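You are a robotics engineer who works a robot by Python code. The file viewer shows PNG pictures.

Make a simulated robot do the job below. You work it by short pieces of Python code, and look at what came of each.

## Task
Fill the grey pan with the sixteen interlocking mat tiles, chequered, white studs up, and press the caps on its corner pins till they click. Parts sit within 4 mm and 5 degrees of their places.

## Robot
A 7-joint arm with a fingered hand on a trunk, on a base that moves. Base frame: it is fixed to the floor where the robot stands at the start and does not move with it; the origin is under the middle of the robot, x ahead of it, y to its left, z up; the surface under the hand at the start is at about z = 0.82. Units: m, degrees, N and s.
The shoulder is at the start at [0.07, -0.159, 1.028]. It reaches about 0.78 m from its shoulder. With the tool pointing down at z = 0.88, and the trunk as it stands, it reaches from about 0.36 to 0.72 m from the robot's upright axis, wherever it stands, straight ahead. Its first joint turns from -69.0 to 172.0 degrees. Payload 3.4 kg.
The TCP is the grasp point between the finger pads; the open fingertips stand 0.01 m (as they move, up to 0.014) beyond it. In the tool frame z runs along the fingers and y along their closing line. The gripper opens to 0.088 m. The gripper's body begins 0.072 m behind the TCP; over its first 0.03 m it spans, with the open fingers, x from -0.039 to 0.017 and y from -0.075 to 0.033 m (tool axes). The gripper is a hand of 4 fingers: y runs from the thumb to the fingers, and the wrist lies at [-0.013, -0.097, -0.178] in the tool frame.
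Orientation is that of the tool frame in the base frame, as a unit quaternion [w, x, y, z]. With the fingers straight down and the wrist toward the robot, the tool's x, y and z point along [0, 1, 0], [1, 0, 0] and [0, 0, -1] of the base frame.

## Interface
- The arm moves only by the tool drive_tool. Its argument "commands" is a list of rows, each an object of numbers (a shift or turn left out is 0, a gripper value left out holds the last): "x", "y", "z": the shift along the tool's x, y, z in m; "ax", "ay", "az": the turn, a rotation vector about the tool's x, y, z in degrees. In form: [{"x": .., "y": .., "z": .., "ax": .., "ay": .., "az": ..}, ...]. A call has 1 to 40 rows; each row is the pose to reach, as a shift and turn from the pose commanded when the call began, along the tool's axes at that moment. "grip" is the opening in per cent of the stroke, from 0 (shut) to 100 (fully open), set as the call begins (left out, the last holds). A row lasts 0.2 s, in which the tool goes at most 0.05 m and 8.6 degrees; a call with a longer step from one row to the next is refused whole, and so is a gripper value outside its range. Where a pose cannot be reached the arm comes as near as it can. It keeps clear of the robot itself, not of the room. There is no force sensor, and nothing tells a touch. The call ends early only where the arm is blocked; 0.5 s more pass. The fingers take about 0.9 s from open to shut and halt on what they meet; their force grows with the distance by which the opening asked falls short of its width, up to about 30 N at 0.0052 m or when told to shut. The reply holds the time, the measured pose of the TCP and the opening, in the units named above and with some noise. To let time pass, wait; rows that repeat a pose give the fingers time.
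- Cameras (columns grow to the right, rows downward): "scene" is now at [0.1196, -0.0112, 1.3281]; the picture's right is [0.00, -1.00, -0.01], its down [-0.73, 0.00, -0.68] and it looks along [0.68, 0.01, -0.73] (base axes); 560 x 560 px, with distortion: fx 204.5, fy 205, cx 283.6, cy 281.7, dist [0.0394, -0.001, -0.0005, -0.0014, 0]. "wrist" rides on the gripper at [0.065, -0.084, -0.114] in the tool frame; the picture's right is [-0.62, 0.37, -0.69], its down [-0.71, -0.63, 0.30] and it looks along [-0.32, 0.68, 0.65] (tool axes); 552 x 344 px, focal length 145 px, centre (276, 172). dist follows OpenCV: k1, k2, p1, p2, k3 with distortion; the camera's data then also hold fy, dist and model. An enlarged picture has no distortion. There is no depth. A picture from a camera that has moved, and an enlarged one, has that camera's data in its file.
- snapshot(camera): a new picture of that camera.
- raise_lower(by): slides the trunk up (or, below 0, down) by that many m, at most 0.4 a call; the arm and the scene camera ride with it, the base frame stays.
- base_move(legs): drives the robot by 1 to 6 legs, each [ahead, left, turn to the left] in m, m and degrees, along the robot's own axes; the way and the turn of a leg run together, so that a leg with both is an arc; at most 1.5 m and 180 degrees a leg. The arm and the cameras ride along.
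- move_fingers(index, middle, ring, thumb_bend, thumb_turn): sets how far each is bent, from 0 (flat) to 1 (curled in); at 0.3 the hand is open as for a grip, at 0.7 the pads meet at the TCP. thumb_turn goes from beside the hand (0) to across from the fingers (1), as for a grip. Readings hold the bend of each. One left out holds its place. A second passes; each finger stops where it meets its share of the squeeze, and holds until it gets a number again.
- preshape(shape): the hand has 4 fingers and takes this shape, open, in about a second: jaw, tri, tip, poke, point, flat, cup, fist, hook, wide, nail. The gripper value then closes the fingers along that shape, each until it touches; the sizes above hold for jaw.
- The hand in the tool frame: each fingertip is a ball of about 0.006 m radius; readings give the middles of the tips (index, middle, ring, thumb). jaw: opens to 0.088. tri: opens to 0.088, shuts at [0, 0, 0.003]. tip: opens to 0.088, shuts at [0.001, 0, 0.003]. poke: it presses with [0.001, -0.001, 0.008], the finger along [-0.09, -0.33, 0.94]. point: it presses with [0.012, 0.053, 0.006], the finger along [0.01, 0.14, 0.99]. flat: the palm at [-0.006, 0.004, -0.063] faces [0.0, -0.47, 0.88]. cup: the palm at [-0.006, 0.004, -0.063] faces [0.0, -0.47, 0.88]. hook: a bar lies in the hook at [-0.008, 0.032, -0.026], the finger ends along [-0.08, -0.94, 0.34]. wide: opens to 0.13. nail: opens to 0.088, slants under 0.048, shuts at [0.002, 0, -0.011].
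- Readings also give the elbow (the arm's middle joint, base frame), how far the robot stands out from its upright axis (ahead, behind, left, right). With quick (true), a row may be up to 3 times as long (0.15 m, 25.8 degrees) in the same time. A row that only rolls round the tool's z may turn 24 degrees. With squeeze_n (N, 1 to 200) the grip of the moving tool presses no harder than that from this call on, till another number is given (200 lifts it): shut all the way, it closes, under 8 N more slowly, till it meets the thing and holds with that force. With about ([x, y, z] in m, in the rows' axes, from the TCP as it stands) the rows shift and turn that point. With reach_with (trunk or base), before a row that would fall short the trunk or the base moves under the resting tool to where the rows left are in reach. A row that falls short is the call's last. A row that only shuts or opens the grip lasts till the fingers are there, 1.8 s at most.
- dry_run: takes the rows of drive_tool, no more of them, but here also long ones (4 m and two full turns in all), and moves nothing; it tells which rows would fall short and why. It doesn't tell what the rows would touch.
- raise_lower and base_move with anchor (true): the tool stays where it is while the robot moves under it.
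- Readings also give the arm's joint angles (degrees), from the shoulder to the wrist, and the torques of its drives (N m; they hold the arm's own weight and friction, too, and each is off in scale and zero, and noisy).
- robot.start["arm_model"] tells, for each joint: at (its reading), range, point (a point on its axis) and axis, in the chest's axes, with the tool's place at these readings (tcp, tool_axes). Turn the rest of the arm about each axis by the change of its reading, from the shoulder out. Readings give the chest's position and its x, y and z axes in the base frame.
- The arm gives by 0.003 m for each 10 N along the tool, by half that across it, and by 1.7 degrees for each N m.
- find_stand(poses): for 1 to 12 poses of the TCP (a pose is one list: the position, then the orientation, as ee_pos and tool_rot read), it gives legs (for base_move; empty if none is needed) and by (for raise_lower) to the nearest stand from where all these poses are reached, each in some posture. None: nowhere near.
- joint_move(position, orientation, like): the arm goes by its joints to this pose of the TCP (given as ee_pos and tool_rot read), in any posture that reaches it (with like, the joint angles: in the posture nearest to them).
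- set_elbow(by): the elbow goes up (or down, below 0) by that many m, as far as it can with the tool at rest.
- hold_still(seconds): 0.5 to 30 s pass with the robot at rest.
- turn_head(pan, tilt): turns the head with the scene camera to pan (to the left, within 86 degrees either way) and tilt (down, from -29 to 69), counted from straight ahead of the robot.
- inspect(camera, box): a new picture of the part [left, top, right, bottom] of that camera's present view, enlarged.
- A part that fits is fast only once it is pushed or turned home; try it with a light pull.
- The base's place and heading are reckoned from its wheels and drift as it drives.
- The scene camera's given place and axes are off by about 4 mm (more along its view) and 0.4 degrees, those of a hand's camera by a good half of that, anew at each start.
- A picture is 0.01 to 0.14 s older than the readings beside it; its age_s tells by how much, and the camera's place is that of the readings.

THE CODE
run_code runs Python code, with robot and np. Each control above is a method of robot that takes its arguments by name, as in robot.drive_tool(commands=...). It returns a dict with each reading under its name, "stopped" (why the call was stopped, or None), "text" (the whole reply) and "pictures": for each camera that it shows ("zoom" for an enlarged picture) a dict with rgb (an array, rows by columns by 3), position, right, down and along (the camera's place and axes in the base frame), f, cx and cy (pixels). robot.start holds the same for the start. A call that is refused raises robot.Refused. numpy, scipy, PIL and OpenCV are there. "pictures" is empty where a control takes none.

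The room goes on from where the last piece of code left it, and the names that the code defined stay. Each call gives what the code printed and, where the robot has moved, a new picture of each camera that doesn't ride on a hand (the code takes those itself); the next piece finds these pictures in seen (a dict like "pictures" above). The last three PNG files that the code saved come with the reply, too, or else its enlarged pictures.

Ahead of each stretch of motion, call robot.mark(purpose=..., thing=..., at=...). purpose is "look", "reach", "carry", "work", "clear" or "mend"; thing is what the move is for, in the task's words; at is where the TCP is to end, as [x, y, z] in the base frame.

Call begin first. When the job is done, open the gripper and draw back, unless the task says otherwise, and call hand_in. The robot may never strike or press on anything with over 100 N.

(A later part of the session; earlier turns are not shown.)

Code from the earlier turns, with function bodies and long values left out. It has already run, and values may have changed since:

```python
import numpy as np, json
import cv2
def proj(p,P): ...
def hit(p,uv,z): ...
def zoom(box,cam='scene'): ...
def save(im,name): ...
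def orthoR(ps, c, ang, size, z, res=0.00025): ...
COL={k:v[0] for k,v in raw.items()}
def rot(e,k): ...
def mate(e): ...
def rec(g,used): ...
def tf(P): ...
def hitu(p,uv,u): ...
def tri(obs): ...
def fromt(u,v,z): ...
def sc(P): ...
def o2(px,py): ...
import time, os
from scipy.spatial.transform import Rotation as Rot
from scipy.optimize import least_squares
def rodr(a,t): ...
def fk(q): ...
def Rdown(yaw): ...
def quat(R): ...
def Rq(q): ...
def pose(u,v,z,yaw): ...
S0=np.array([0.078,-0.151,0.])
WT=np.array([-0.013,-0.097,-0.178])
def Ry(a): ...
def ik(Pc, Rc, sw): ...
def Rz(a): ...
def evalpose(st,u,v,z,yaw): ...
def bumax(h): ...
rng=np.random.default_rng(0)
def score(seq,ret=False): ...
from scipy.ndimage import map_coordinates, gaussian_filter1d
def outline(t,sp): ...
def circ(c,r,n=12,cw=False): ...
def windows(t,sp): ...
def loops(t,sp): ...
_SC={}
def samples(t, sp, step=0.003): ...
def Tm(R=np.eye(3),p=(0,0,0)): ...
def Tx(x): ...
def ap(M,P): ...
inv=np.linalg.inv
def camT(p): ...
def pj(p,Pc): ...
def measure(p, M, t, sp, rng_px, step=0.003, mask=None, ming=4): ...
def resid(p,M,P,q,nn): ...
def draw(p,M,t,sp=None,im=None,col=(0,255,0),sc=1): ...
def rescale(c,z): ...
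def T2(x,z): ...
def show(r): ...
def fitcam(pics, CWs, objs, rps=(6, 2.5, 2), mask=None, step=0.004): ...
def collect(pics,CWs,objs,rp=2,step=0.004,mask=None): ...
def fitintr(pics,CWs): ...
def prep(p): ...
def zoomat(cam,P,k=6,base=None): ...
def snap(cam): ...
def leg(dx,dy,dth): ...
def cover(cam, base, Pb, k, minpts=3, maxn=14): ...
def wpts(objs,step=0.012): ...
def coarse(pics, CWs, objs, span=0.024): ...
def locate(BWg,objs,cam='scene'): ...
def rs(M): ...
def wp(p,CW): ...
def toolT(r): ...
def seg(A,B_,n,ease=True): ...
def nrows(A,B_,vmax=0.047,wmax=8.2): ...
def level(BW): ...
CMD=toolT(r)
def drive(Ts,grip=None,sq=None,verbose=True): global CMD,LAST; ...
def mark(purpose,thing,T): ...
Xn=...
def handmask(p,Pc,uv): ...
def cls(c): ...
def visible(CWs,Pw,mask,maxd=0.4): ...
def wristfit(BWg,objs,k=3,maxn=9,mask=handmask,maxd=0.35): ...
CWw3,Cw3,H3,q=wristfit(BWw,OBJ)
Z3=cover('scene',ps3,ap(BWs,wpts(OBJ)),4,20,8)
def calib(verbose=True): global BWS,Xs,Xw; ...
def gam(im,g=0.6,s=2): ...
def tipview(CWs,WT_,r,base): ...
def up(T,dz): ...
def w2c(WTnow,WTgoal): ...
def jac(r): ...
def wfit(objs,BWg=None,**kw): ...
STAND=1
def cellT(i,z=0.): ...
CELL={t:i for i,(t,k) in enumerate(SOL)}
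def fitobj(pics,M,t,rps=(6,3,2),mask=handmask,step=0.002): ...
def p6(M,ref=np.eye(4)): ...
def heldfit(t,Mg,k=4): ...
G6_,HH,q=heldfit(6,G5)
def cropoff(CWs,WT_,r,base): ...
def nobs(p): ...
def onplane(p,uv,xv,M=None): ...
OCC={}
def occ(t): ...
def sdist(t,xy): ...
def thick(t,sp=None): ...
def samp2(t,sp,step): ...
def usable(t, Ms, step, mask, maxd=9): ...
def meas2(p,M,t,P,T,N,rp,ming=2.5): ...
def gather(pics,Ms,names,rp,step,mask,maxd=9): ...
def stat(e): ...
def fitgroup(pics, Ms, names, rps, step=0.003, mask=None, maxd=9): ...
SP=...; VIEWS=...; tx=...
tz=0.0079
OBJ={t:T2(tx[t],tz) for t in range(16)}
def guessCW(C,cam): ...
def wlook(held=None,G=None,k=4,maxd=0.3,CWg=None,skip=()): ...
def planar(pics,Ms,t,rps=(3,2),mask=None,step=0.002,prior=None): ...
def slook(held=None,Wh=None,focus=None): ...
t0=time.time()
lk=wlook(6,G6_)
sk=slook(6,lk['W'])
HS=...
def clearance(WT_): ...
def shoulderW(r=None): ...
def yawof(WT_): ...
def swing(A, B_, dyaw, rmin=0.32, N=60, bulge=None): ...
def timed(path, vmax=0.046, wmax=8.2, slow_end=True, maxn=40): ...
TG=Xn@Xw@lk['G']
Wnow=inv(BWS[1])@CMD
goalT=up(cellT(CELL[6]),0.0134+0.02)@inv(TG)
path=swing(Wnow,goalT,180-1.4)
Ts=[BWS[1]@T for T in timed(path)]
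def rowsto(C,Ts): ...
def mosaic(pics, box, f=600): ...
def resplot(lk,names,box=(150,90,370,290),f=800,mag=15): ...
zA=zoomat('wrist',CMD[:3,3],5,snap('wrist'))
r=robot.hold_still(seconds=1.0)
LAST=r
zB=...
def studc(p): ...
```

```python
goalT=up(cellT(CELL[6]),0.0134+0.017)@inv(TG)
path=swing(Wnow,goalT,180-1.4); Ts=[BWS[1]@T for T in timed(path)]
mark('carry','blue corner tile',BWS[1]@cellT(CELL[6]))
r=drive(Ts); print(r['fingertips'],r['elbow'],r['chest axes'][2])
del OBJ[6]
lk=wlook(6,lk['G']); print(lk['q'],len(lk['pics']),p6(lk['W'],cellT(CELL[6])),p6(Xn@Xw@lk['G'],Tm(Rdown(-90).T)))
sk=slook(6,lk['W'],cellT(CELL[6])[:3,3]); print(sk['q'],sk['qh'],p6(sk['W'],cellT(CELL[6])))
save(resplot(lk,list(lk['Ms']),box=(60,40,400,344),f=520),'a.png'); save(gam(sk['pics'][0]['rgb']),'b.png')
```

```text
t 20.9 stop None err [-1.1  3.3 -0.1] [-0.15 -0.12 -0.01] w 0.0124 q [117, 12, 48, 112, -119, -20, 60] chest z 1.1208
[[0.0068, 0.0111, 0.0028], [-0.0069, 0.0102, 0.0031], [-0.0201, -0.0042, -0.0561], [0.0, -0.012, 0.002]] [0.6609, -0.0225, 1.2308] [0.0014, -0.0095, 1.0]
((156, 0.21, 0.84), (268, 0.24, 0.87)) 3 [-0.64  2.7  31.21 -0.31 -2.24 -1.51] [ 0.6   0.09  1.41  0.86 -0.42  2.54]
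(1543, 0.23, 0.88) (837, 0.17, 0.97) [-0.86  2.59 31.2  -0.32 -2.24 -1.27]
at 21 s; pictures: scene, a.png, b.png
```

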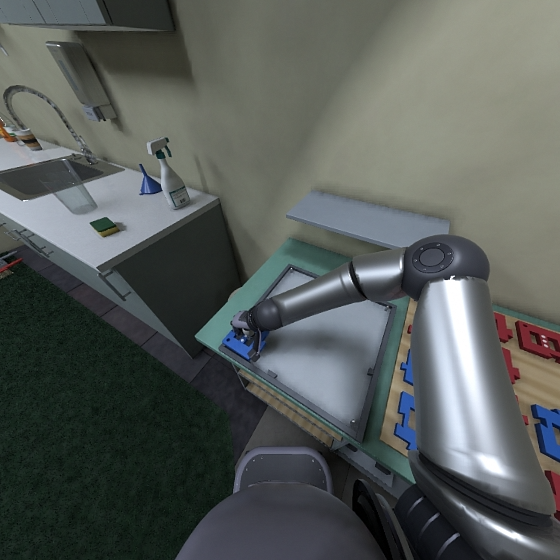

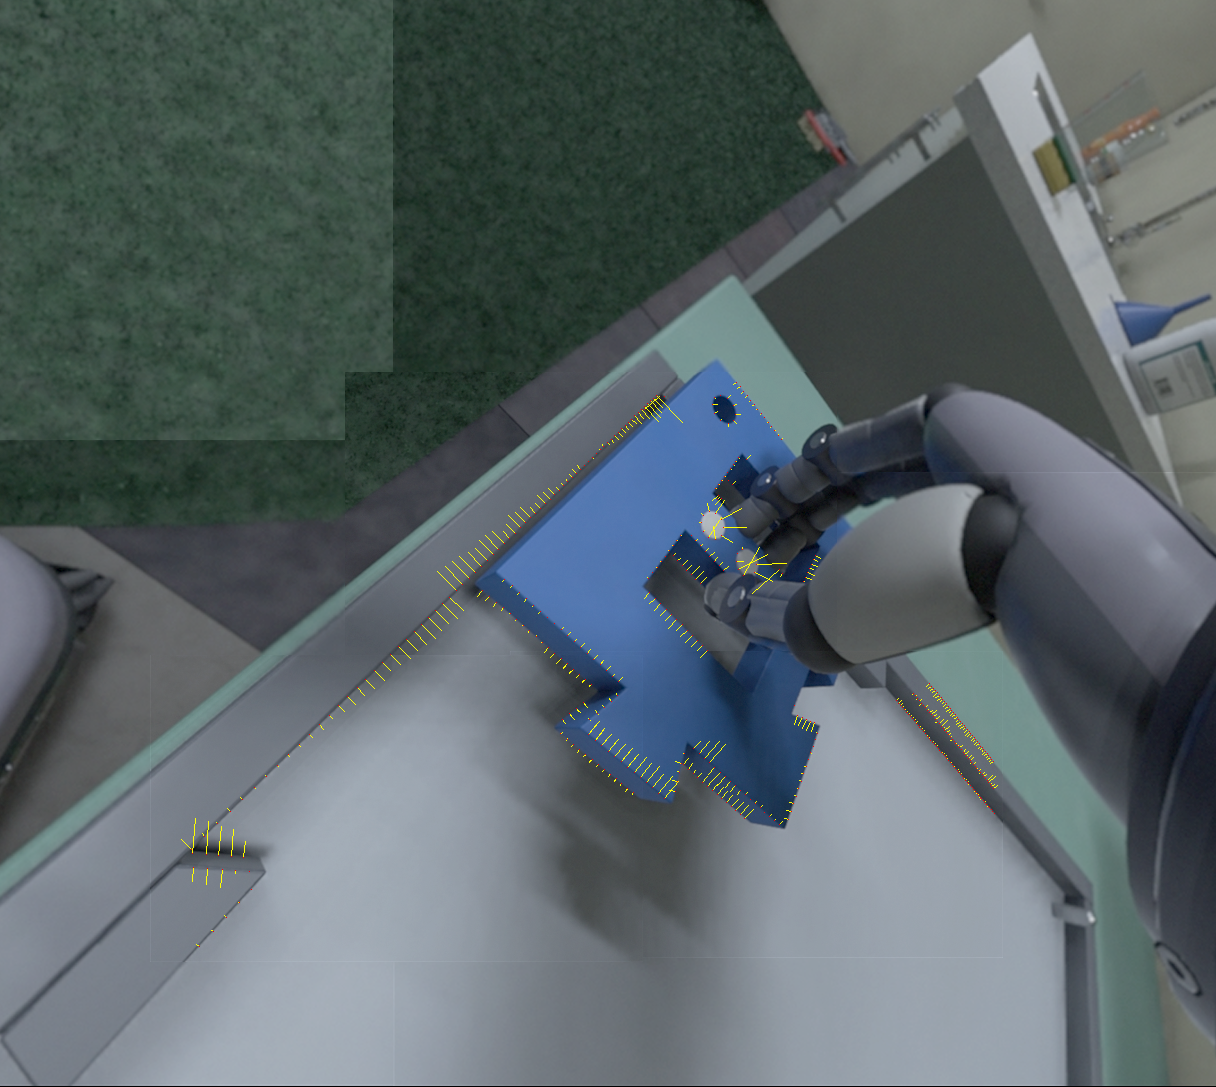

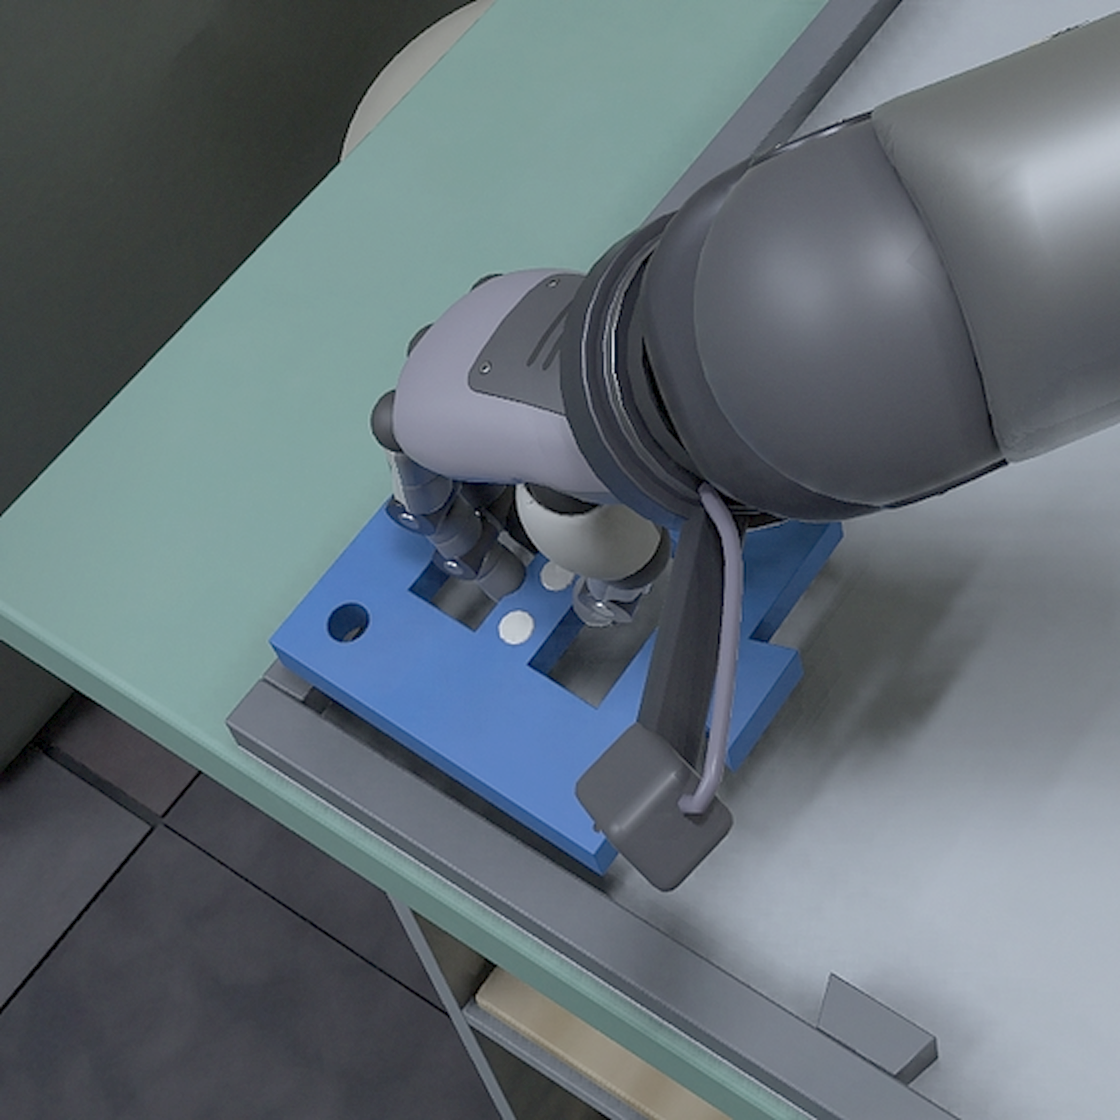

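```python
SP['sz']=0.0004; SP['sr']=0.0044
def samp2(t,sp,step):
    P,T,N=samples(t,sp,step); n=len(_SC[(t,step)][0])
    if t!='pan': P=P.copy(); P[n:n+30,2]=sp['sz']
    return np.vstack([P,P[:n]-[0,0,thick(t,sp)]]),np.vstack([T,T[:n]]),np.vstack([N,N[:n]]),n,len(P)
for it in range(2):
    VV=[(H3,VIEWS[3][1],handmask),(Z3,VIEWS[2][1],None)]; ob=dict(OBJ); ob[6]=T2(tx[6],tz)
    OB=[gather(pics,{t:cw@M for t,M in ob.items()},list(ob),2.5,0.003,mk) for pics,cw,mk in VV]; keys=['sr','sz','ss','hr','th']
    def f(x):
        sp=dict(SP); sp.update({k:SP[k]+x[12+i] for i,k in enumerate(keys)}); S={t:samp2(t,sp,0.003)[0] for t in ob}
        return np.concatenate([resid(p,v[1]@Tx(x[6*j:6*j+6])@ob[t],S[t][I],q,nn)*wt*(2 if j==0 else 1) for j,(O,v) in enumerate(zip(OB,VV)) for p,t,_,q,nn,wt,I in O])
    o=least_squares(f,np.zeros(17),loss='cauchy',f_scale=0.5,x_scale=1e-3,max_nfev=10)
    print({k:round((SP[k]+o.x[12+i])*1000,2) for i,k in enumerate(keys)})
    for i,k in enumerate(keys[:2]): SP[k]+=o.x[12+i]
def cands(p,M,t,P,T,N,rp,K=4,ming=2.5):
    h,w=p['rgb'].shape[:2]; uv=pj(p,ap(M,P)); mg=rp*0.5+5
    I=np.nonzero((uv[:,0]>mg)&(uv[:,0]<w-mg)&(uv[:,1]>mg)&(uv[:,1]<h-mg))[0]
    if len(I)==0: return None
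    uv=uv[I]; tt=pj(p,ap(M,P[I]+1e-4*T[I]))-uv; tt/=np.linalg.norm(tt,axis=1)[:,None]; nn=np.stack([-tt[:,1],tt[:,0]],1)
    nn*=np.sign(((pj(p,ap(M,P[I]+1e-4*N[I]))-uv)*nn).sum(1))[:,None]
    s=np.arange(-rp-4,rp+4.01,0.25); a=np.array([-1.5,-0.5,0.5,1.5])
    G=uv[:,None,None,:]+nn[:,None,None,:]*s[None,:,None,None]+tt[:,None,None,:]*a[None,None,:,None]
    if 'f32' not in p: p['f32']=p['rgb'].astype(np.float32)
    pr=cv2.remap(p['f32'],G[...,0].reshape(len(I),-1).astype(np.float32),G[...,1].reshape(len(I),-1).astype(np.float32),cv2.INTER_CUBIC,borderMode=cv2.BORDER_REPLICATE).reshape(len(I),len(s),4,3).mean(2)
    g=np.linalg.norm(gaussian_filter1d(pr,2.8,axis=1,order=1),axis=2)*4
    lm=np.zeros_like(g,bool); lm[:,1:-1]=(g[:,1:-1]>=g[:,:-2])&(g[:,1:-1]>g[:,2:]); lm&=(np.abs(s)<=rp)[None]&(g>ming)
    lm&=cls(np.roll(pr,12,axis=1))['g' if t=='pan' else COL[t]]
    gv=np.where(lm,g,0); j=np.argsort(-gv,axis=1)[:,:K]; w_=np.take_along_axis(gv,j,1)
    return I,uv,nn,s[j],np.clip(w_/10,0,1)
def search(pics,Ms,names,rp,Tframe,sig,step=0.004,mask=None,maxd=9,nstart=120):
    # global search of a rigid move (in the frame Tframe->camera) of the named objects; sig: prior sigmas
    J=[];S=[];Wt=[]; sig=np.array(sig,float); Ti=inv(Tframe)
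    for t in names:
        P,T,N,idx=usable(t,Ms,step,mask,maxd)
        if len(P)==0: continue
        for p in pics:
            c=cands(p,Ms[t],t,P,T,N,rp)
            if c is None: continue
            I,uv,nn,s,w_=c; Q=ap(Ti@Ms[t],P[I])
            J.append(np.stack([((pj(p,ap(Tframe@Tx(np.eye(6)[k]*sig[k]*0.01),Q))-uv)*nn).sum(1)*100 for k in range(6)],1)); S.append(s); Wt.append(w_)
    J=np.concatenate(J);S=np.concatenate(S);Wt=np.concatenate(Wt); k=Wt.max(1)>0; J,S,Wt=J[k],S[k],Wt[k]
    if len(J)>700: k=rng.choice(len(J),700,replace=False); J,S,Wt=J[k],S[k],Wt[k]
    X=rng.normal(size=(nstart,6)); X[0]=0; lam=len(J)/150.
    for sg_ in [2.5]*3+[1.6]*4+[1.0]*4+[0.6]*4:
        d=(X@J.T)[:,:,None]-S[None]; e=Wt[None]*np.exp(-0.5*(d/sg_)**2); Zs=e.sum(2)+0.08; rsp=e/Zs[:,:,None]
        a=rsp.sum(2); b=(rsp*S[None]).sum(2)
        H=np.einsum('ni,ij,ik->njk',a,J,J,optimize=True)/sg_**2+lam*np.eye(6); X=np.linalg.solve(H,((b@J)/sg_**2)[...,None])[...,0]
    d=(X@J.T)[:,:,None]-S[None]; sc=np.log((Wt[None]*np.exp(-0.5*(d/0.6)**2)).sum(2)/0.08+1).sum(1)-0.5*lam*(X**2).sum(1)
    x=X[sc.argmax()]*sig
    return Tframe@Tx(x)@Ti
def look(held=None,G=None,focus=None,near=(),scene=True,maxd=0.34,sigw=0.003,verbose=True):
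    # joint fit: hand camera, scene camera, held tile (6 dof) and the tiles in 'near' (in the plane)
    b=prep(snap('wrist')); C=camT(b); cw={'w':guessCW(C,'wrist')}; cw0=dict(cw); ob={t:M for t,M in OBJ.items() if t!=held}
    tcp=(inv(cw['w'])@inv(Xn@Xw))[:3,3]; ob={t:M for t,M in ob.items() if t=='pan' or np.linalg.norm(M[:3,3]-tcp)<0.42}; st=list(ob)
    lo=[prep(robot.inspect(camera='wrist',box=bx)['pictures']['zoom']) for bx in ([0,0,290,181],[0,163,290,344],[170,20,446,192],[170,172,446,344])]
    def MS(c):
        Ms={t:cw[c]@M for t,M in ob.items()}
        return Ms
    if held is not None:
        G=search(lo,{held:G},[held],9,G,[.001,.001,.0012,.015,.015,.025],0.002,handmask)@G; ob[held]=inv(cw['w'])@G
    cw['w']=search(lo,MS('w'),st,14,cw['w']@Tm(p=tcp),[sigw,sigw,0.0015,.004,.004,.005],0.004,handmask,maxd+0.1)@cw['w']
    if held is not None: ob[held]=inv(cw['w'])@G
    Ms=MS('w'); pts=np.concatenate([ap(Ms[t],usable(t,Ms,0.004,handmask,maxd)[0]) for t in Ms])
    pics={'w':cover('wrist',b,ap(C,pts),3.5,8,12)}; masks={'w':handmask,'s':None}
    if held is not None: G=search(pics['w'],MS('w'),[held],5,G,[.0005,.0005,.0007,.008,.008,.006],0.002,handmask,nstart=60)@G; ob[held]=inv(cw['w'])@G
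    bs=snap('scene'); Cs=camT(bs); uv,zz_=proj(bs,ap(BWS[STAND],tcp))
    scene=scene and zz_>0 and (uv>15).all() and (uv<545).all()
    if scene:
        cw['s']=guessCW(Cs,'scene'); cw0['s']=cw['s']; Pw=wpts({t:ob[t] for t in st}); Pw=Pw[np.linalg.norm(Pw[:,:2]-tcp[:2],axis=1)<0.45]
        pics['s']=[zoomat('scene',ap(BWS[STAND],tcp),6,bs)]+cover('scene',bs,ap(BWS[STAND],Pw),4,20,5)
        cw['s']=search(pics['s'],MS('s'),st,7,cw['s']@Tm(p=tcp),[.0015,.0015,.001,.002,.002,.002],0.005,nstart=40)@cw['s']
    cams=list(cw); near=[t for t in near if t in ob and t!=held]; ob0=dict(ob); mov=([held] if held is not None else [])+near
    nx=6*len(cams)+(6 if held is not None else 0)+3*len(near); x=np.zeros(nx); cwb=dict(cw); Tc=Tm(p=tcp); Tci=inv(Tc)
    def un(x):
        c={k:cwb[k]@Tc@Tx(x[6*i:6*i+6])@Tci for i,k in enumerate(cams)}; o=dict(ob0); j=6*len(cams)
        if held is not None: o[held]=ob0[held]@Tx(x[j:j+6]); j+=6
        for t in near: o[t]=ob0[t]@T2(x[j:j+3],0); j+=3
        return c,o
    for rp in (3,2,1.6):
        D={}
        for c in cams:
            Ms=MS(c); obs=gather(pics[c],Ms,[t for t in ob if t not in mov],rp,0.003 if c=='w' else 0.005,masks[c],maxd+0.15 if c=='w' else 9)+gather(pics[c],Ms,mov,rp,0.002,masks[c])
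            for t in ob:
                oo=[o for o in obs if o[1]==t]
                if oo: D[c,t]=(np.concatenate([o[2] for o in oo]),np.concatenate([o[3]-[o[0]['cx'],o[0]['cy']] for o in oo]),np.concatenate([np.full(len(o[2]),o[0]['f']) for o in oo]),np.concatenate([o[4] for o in oo]),np.concatenate([o[5] for o in oo]))
        def f(x,split=False):
            c,o=un(x); out={}
            for (k,t),(P,q,ff,nn,wt) in D.items():
                X=ap(c[k]@o[t],P); out[k,t]=((X[:,:2]/X[:,2:]*ff[:,None]-q)*nn).sum(1)*(1 if split else wt*(1 if k=='w' else 0.8))
            if split: return out
            e=np.concatenate(list(out.values())); e=np.sign(e)*0.35*np.sqrt(np.log1p((e/0.35)**2))
            pr=[]
            for k in cams:
                E=Tci@inv(cw0[k])@c[k]@Tc; pr.append(E[:3,3]/0.003); pr.append(Rot.from_matrix(E[:3,:3]).as_rotvec()/(0.003 if k=='w' else 0.0015))
            if near: pr.append((x[nx-3*len(near):].reshape(-1,3)/[0.0005,0.0005,0.01]).ravel())
            return np.concatenate([e]+pr)
        o=least_squares(f,x,x_scale=1e-3,max_nfev=15); x=o.x; cw,ob=un(x)
    e=f(x,True); q={c+n:stat(np.concatenate(v)) for c in cams for n,v in (('',[v for (k,t),v in e.items() if k==c and t!=held]),('h',[v for (k,t),v in e.items() if k==c and t==held])) if v}
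    out=dict(CW=cw['w'],cw=cw,C=C,Cs=Cs,WT=inv(cw['w'])@inv(Xn@Xw),pics=pics['w'],spics=pics.get('s'),lo=lo,q=q,Ms=MS('w'),ob=ob,base=b,tcp=tcp,kin=p6(inv(cw['w'])@inv(Xn@Xw),inv(cw0['w'])@inv(Xn@Xw)))
    if held is not None: out.update(W=ob[held],G=cw['w']@ob[held])
    if verbose: print(q,'kin',out['kin'])
    return out
t0=time.time(); lk1=look(6,G6_,scene=False); print(p6(lk1['W'],cellT(CELL[6])),time.time()-t0)
lk=look(6,G6_); print(p6(lk['W'],cellT(CELL[6])),p6(Xn@Xw@lk['G'],Tm(Rdown(-90).T)))
save(resplot(lk,list(lk['Ms']),box=(60,40,400,344),f=520),'a.png')
def sresplot(lk,mag=15):
    p=lk['spics'][0]; im=gam(p['rgb'],0.7); Ms={t:lk['cw']['s']@M for t,M in lk['ob'].items()}
    for p,t,P,q,nn,wt,I in gather([p],Ms,list(Ms),3,0.002,None):
        e=-resid(p,Ms[t],P,q,nn); uv=(pj(p,ap(Ms[t],P))+0.5)*2-0.5
        for a,b in zip(uv,uv+nn*(e*mag)[:,None]): cv2.line(im,tuple(np.round(a).astype(int)),tuple(np.round(b).astype(int)),(255,255,0),1); im[int(round(a[1])),int(round(a[0]))]=(255,0,0)
    return im
save(sresplot(lk),'b.png')
```

```text
{'sr': np.float64(4.2), 'sz': np.float64(0.37), 'ss': np.float64(16.01), 'hr': np.float64(5.0), 'th': np.float64(13.37)}
{'sr': np.float64(4.2), 'sz': np.float64(0.37), 'ss': np.float64(16.01), 'hr': np.float64(5.0), 'th': np.float64(13.37)}
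{'w': (190, 0.15, 0.98), 'wh': (498, 0.23, 0.92)} kin [-0.76 -2.64  2.09  0.01 -0.   -0.09]
[-4.900e-01  1.470e+00  3.222e+01 -3.000e-02 -1.840e+00 -1.100e+00] 10.674298763275146
{'w': (377, 0.28, 0.98), 'wh': (428, 0.26, 0.9), 's': (862, 0.2, 0.9), 'sh': (564, 0.13, 0.97)} kin [-0.59 -1.17 -0.1   0.2  -0.12 -0.13]
[-0.46  2.89 30.16  0.09 -1.9  -1.12] [ 0.7   0.06  1.33  0.86 -0.41  2.52]
at 21 s; pictures: a.png, b.png
```

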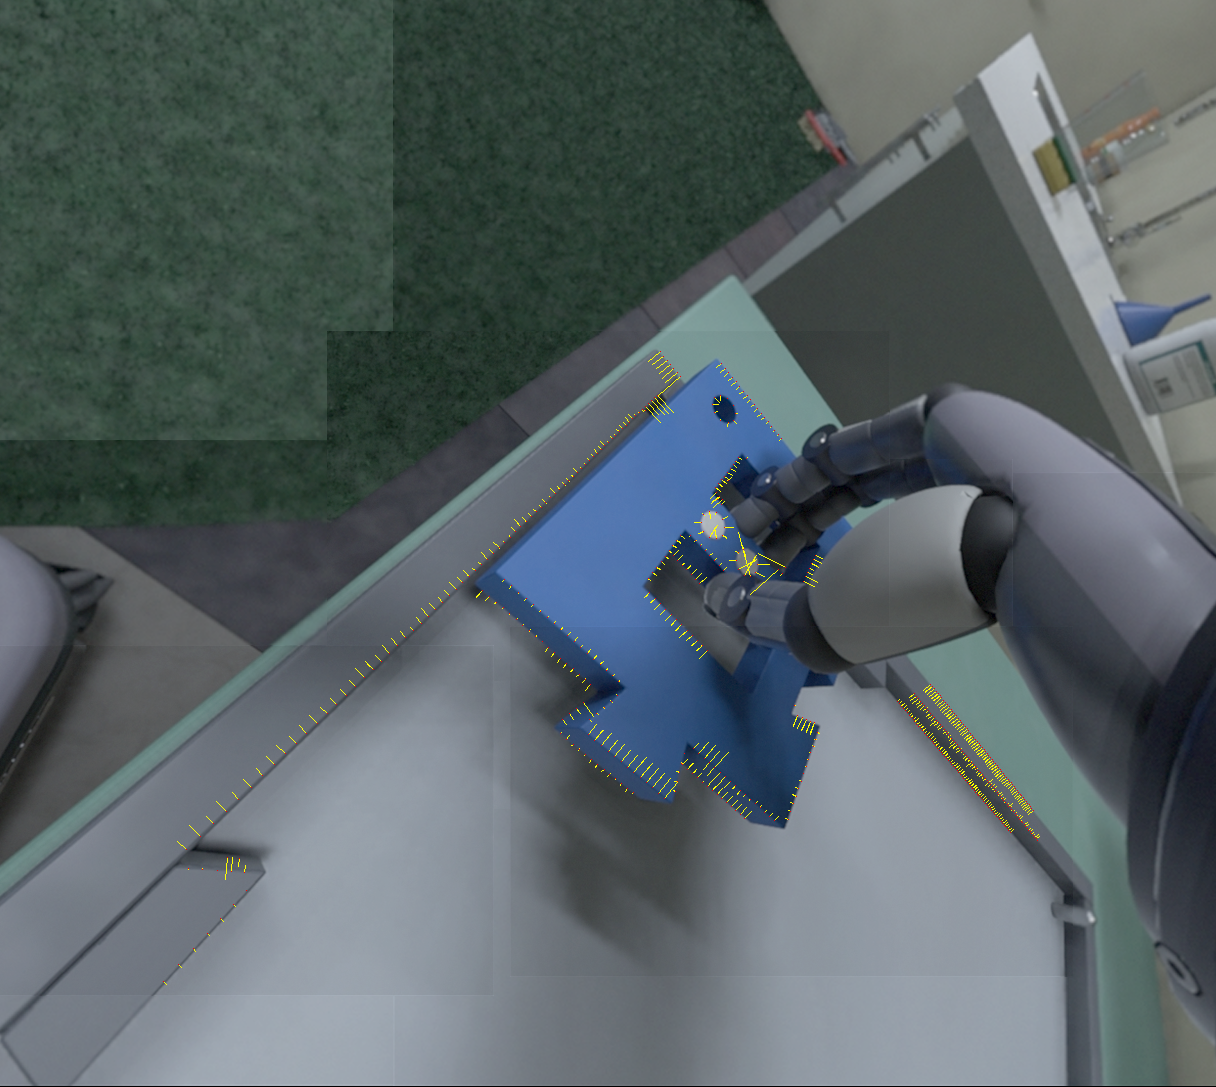

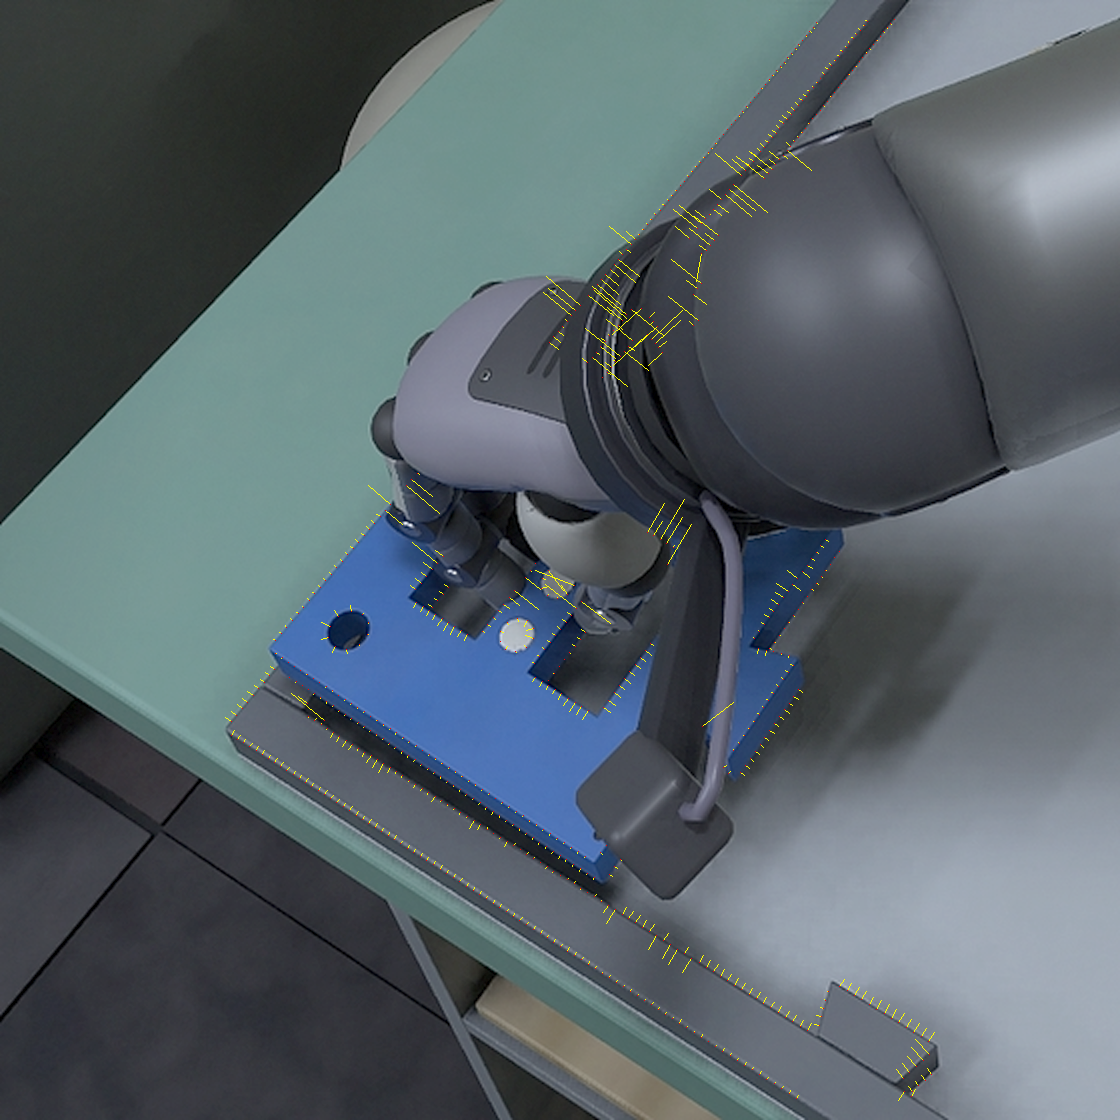

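```python
def tilecmd(lk,Wgoal):
    # command pose that brings the held tile to Wgoal
    TG_=inv(lk['WT'])@lk['W']; return CMD@inv(lk['WT'])@Wgoal@inv(TG_)
TH=0.0133
g=cellT(CELL[6]); g[:2,3]+=[0.0002,-0.0002]
r=drive([tilecmd(lk,up(g,0.0295)),tilecmd(lk,up(g,0.026)),tilecmd(lk,up(g,TH+0.003))]); print(r['fingertips'],r['chest axes'][2])
lk=look(6,lk['G'],maxd=0.5); print(p6(lk['W'],cellT(CELL[6])),p6(Xn@Xw@lk['G'],Tm(Rdown(-90).T)))
save(resplot(lk,list(lk['Ms']),box=(150,100,350,290),f=800),'a.png');save(sresplot(lk),'b.png')
```

```text
t 22.1 stop None err [ 0.3  1.4 -0.8] [ 0.01  0.02 -0.17] w 0.0112 q [115, 13, 46, 110, -118, -16, 58] chest z 1.1209
[[0.0068, 0.0111, 0.0028], [-0.0065, 0.0097, 0.0025], [-0.0201, -0.0042, -0.0561], [0.0, -0.012, 0.002]] [0.0012, -0.0096, 1.0]
{'w': (511, 0.18, 0.89), 'wh': (327, 0.25, 0.93), 's': (1292, 0.2, 0.91), 'sh': (576, 0.11, 0.95)} kin [-1.26 -2.44  1.22  0.05 -0.03 -0.03]
[ 1.09 -1.69 16.43  1.02  1.55 -0.63] [ 0.56  0.02  1.55 -0.4   1.01  3.12]
at 22 s; pictures: scene, a.png, b.png
```

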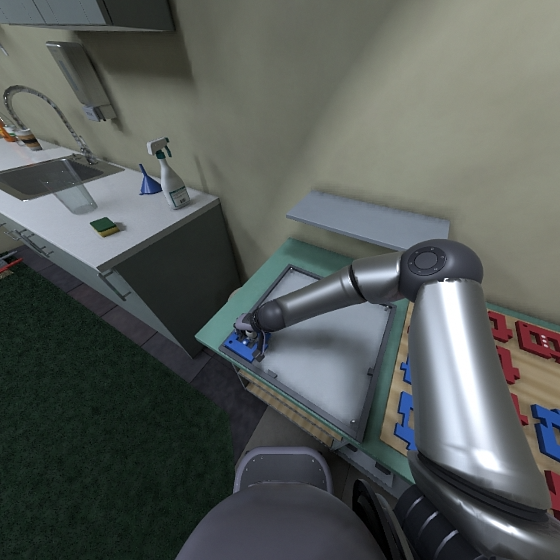

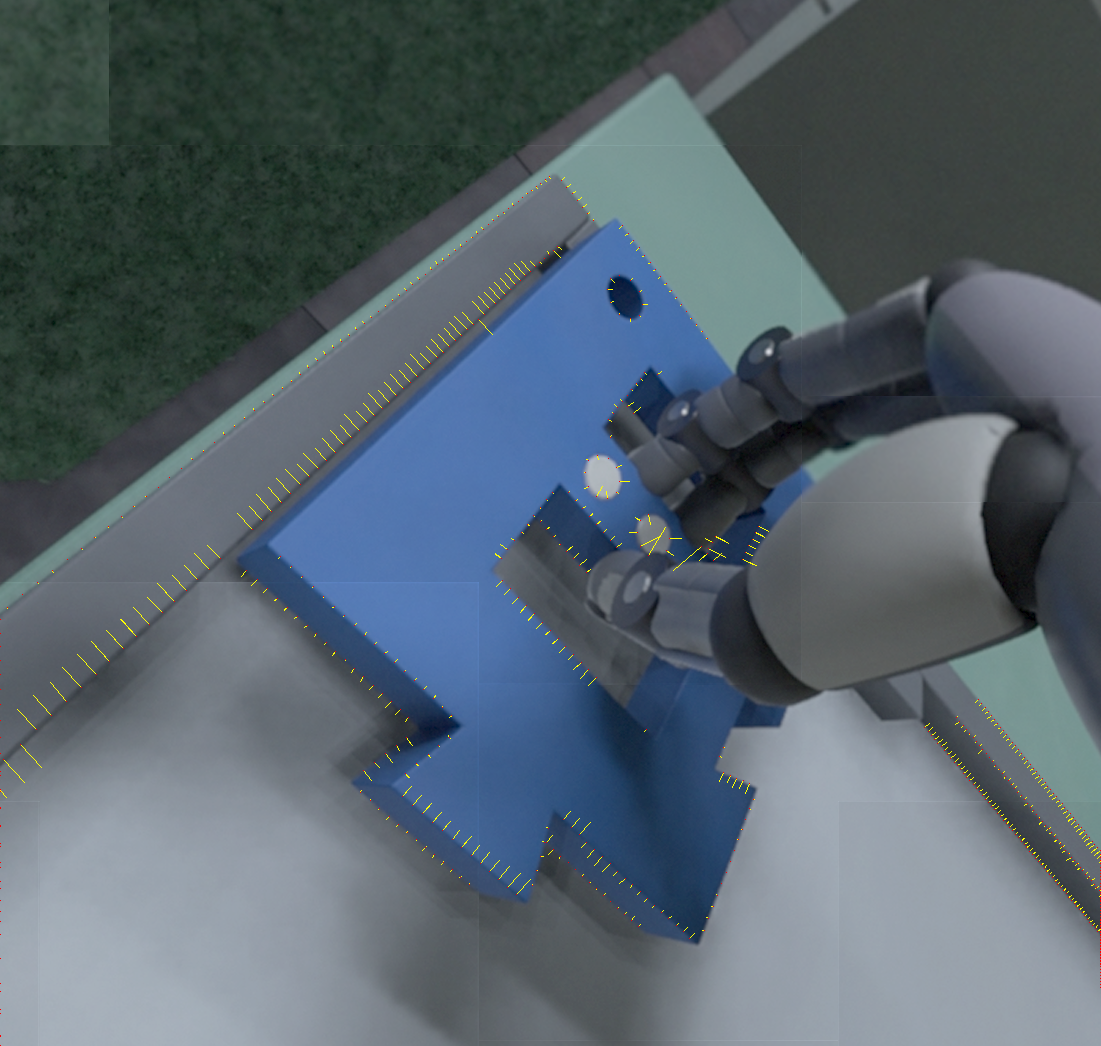

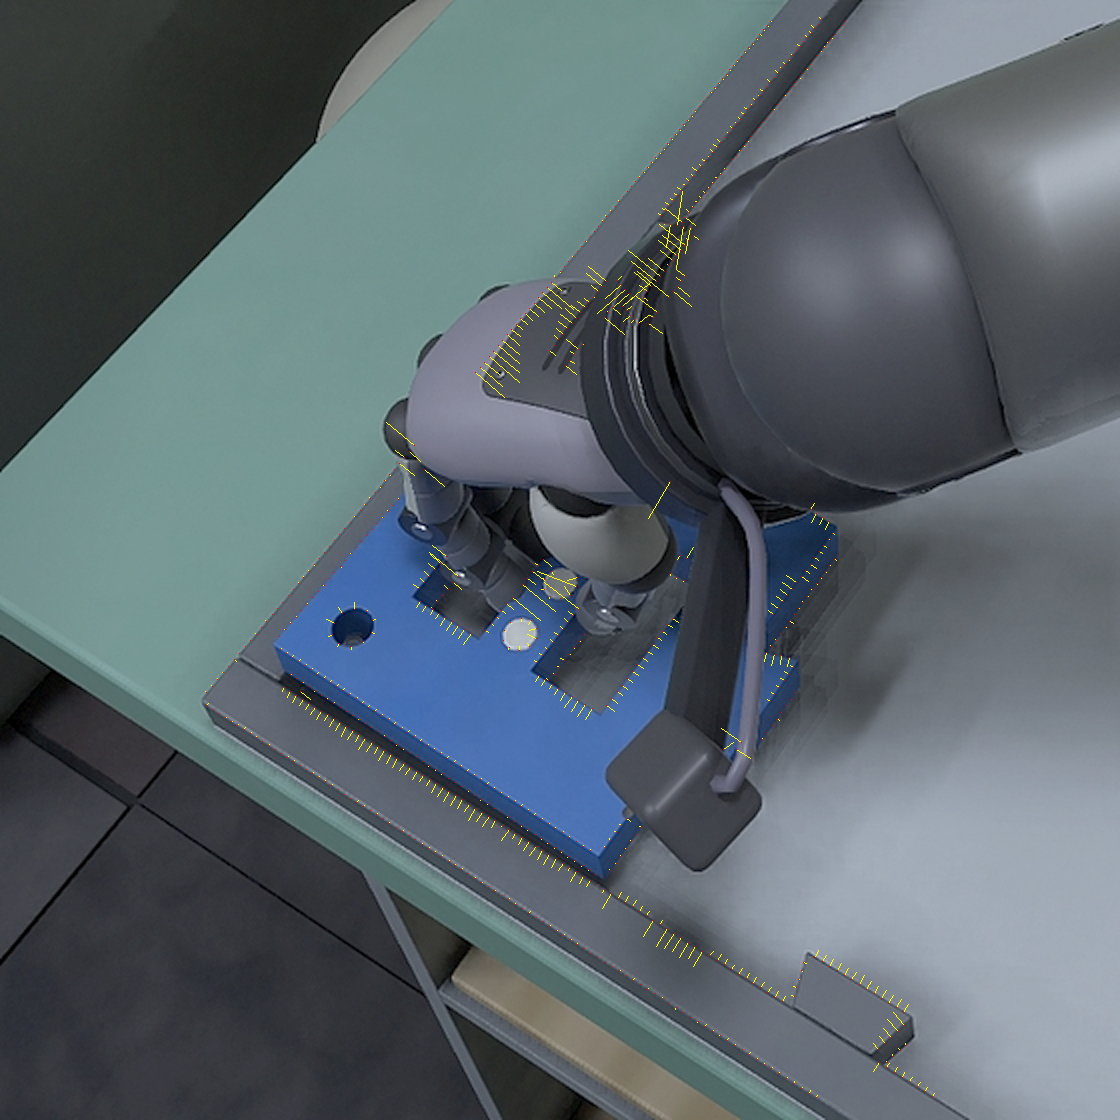

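```python
LOG=[]
def log(tag,lk): 
    e=p6(lk['WT'],inv(BWS[STAND])@CMD); LOG.append((tag,STAND,CMD.copy(),lk['WT'].copy(),np.array(LAST['joint angles']),lk['C'],lk['CW'],toolT(LAST))); print('   seen-cmd',e)
log('hover2',lk)
g=cellT(CELL[6]); g[:2,3]+=[0.0003,-0.0003]; g2=g.copy(); g2[:3,:3]=Rot.from_rotvec(np.radians([0.5,0.5,0])).as_matrix()@g[:3,:3]
r=drive([tilecmd(lk,up(g2,TH+0.0028)),tilecmd(lk,up(g2,TH+0.001)),tilecmd(lk,up(g2,0.006)),tilecmd(lk,up(g2,0.0))]); print(r['fingertips'],r['chest axes'][2])
lk=look(6,lk['G'],maxd=0.5); print(p6(lk['W'],cellT(CELL[6])),p6(Xn@Xw@lk['G'],Tm(Rdown(-90).T))); log('down',lk)
save(resplot(lk,list(lk['Ms']),box=(150,100,350,290),f=800),'a.png');save(sresplot(lk),'b.png')
```

```text
seen-cmd [ 0.73  1.72 -0.49 -0.02  0.04 -0.06]
t 23.3 stop None err [ 0.9  1.1 -1.2] [-0.12  0.11  0.11] w 0.0112 q [112, 12, 47, 109, -122, -19, 59] chest z 1.1209
[[0.0062, 0.0106, 0.0039], [-0.0065, 0.0097, 0.0025], [-0.0201, -0.0042, -0.0561], [0.0, -0.012, 0.002]] [0.0014, -0.0097, 1.0]
{'w': (354, 0.17, 0.96), 'wh': (341, 0.26, 0.94), 's': (898, 0.13, 0.93), 'sh': (322, 0.23, 0.92)} kin [-0.16 -1.51  0.51  0.09 -0.   -0.04]
[-0.08 -0.61  0.15 -0.18  0.15 -0.41] [0.48 0.05 1.5  0.32 0.63 3.4 ]
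   seen-cmd [ 0.26  1.37 -0.39  0.01  0.09 -0.18]
at 23 s; pictures: scene, a.png, b.png
```

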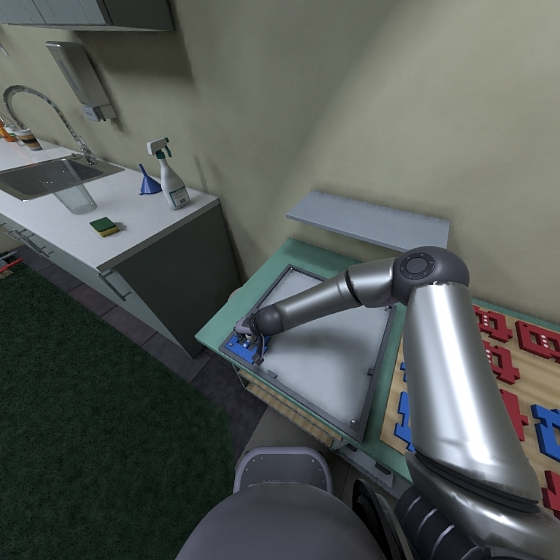

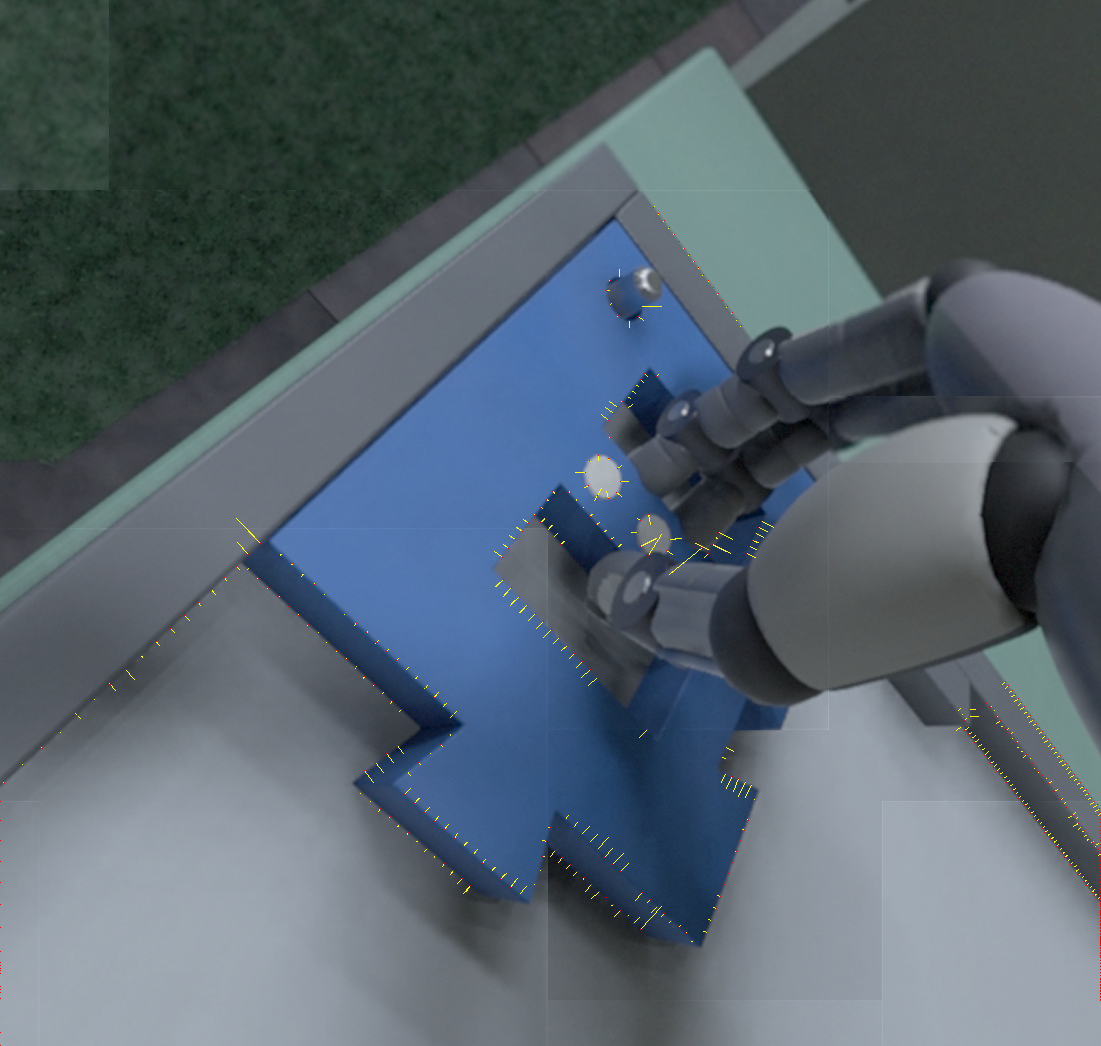

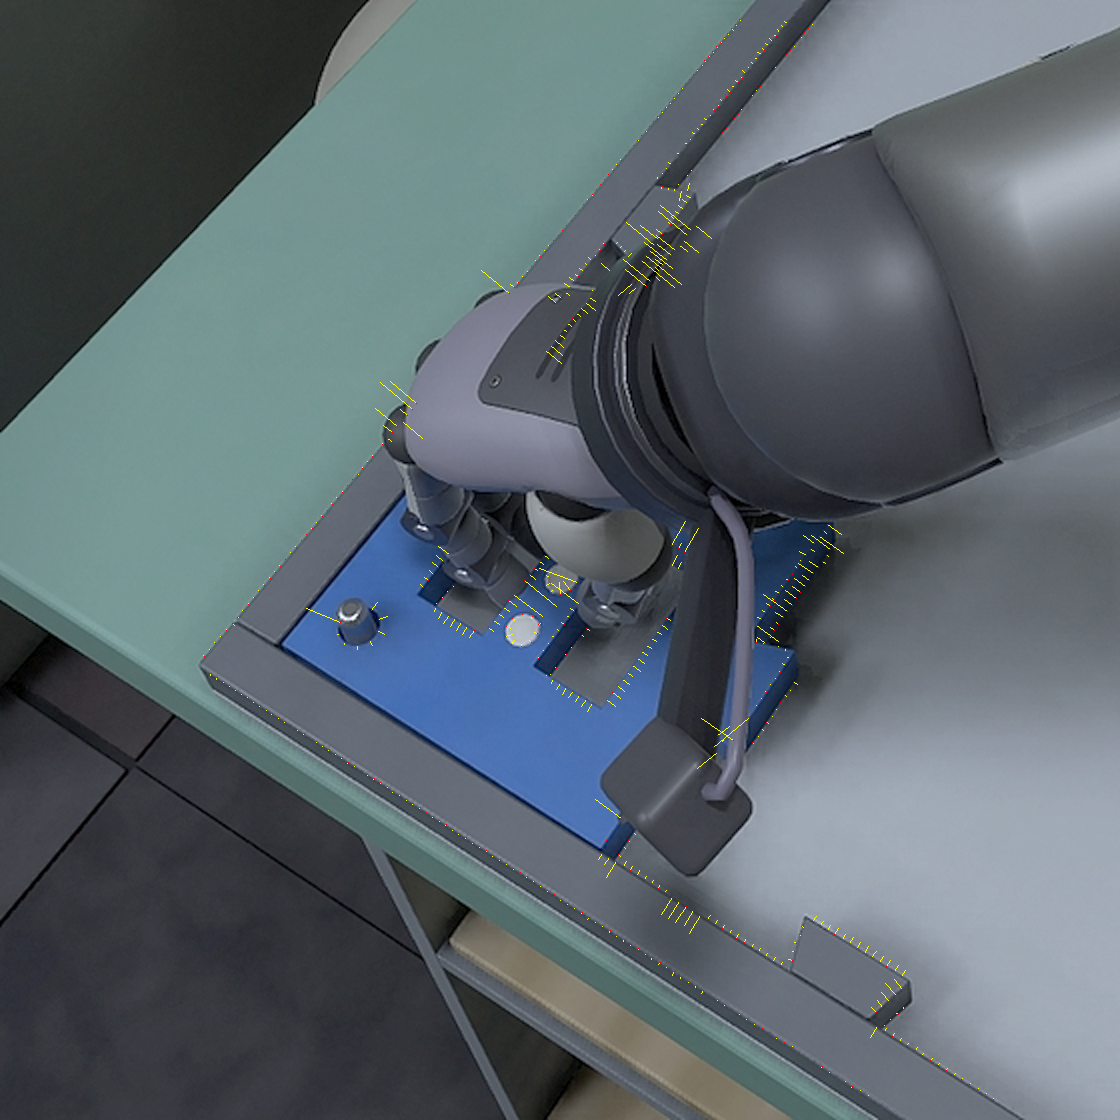

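```python
g=lk['W'].copy(); g[:3,:3]=Rz(0.42)@g[:3,:3]; g[:2,3]=cellT(CELL[6])[:2,3]; g[2,3]-=0.0002
r=drive([tilecmd(lk,g)])
lk=look(6,lk['G'],maxd=0.5); print(p6(lk['W'],cellT(CELL[6])),p6(Xn@Xw@lk['G'],Tm(Rdown(-90).T))); log('slide',lk)
mark('clear','blue corner tile',up(CMD,0.03))
r=drive([CMD],grip=23); print(r['fingertips'])
lk=look(6,lk['G'],maxd=0.5); print(p6(lk['W'],cellT(CELL[6])),p6(Xn@Xw@lk['G'],Tm(Rdown(-90).T))); log('open',lk)
save(resplot(lk,list(lk['Ms']),box=(150,100,350,290),f=800,mag=0),'a.png')
```

```text
t 24.2 stop None err [ 0.9  0.6 -1.1] [ 0.1  -0.24 -0.04] w 0.0113 q [112, 12, 46, 109, -121, -18, 58] chest z 1.1208
{'w': (395, 0.16, 0.96), 'wh': (334, 0.24, 0.91), 's': (898, 0.14, 0.91), 'sh': (328, 0.28, 0.87)} kin [-0.55 -1.28  0.15  0.12 -0.06 -0.09]
[ 0.19 -0.55  0.08 -0.13  0.16 -0.41] [ 0.7  -0.05  1.32  0.14  0.82  3.88]
   seen-cmd [ 0.67  0.93 -0.44 -0.11 -0.1  -0.12]
t 25.4 stop None err [ 0.3  1.1 -1.8] [ 0.1  -0.24  0.07] w 0.019 q [112, 12, 46, 109, -122, -18, 58] chest z 1.1199
[[0.007, 0.0152, 0.0033], [-0.0067, 0.0134, 0.0022], [-0.0201, -0.0042, -0.0561], [-0.0001, -0.0168, 0.0016]]
{'w': (319, 0.18, 0.97), 'wh': (263, 0.24, 0.93), 's': (903, 0.14, 0.94), 'sh': (312, 0.23, 0.94)} kin [-1.22 -1.55  1.17 -0.01  0.02 -0.07]
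[-0.14 -0.74  0.29 -0.1   0.16 -0.4 ] [0.39 0.72 0.25 0.18 0.84 3.85]
   seen-cmd [ 0.08 -0.05 -1.31 -0.05 -0.12 -0.14]
at 25 s; pictures: scene, a.png
```

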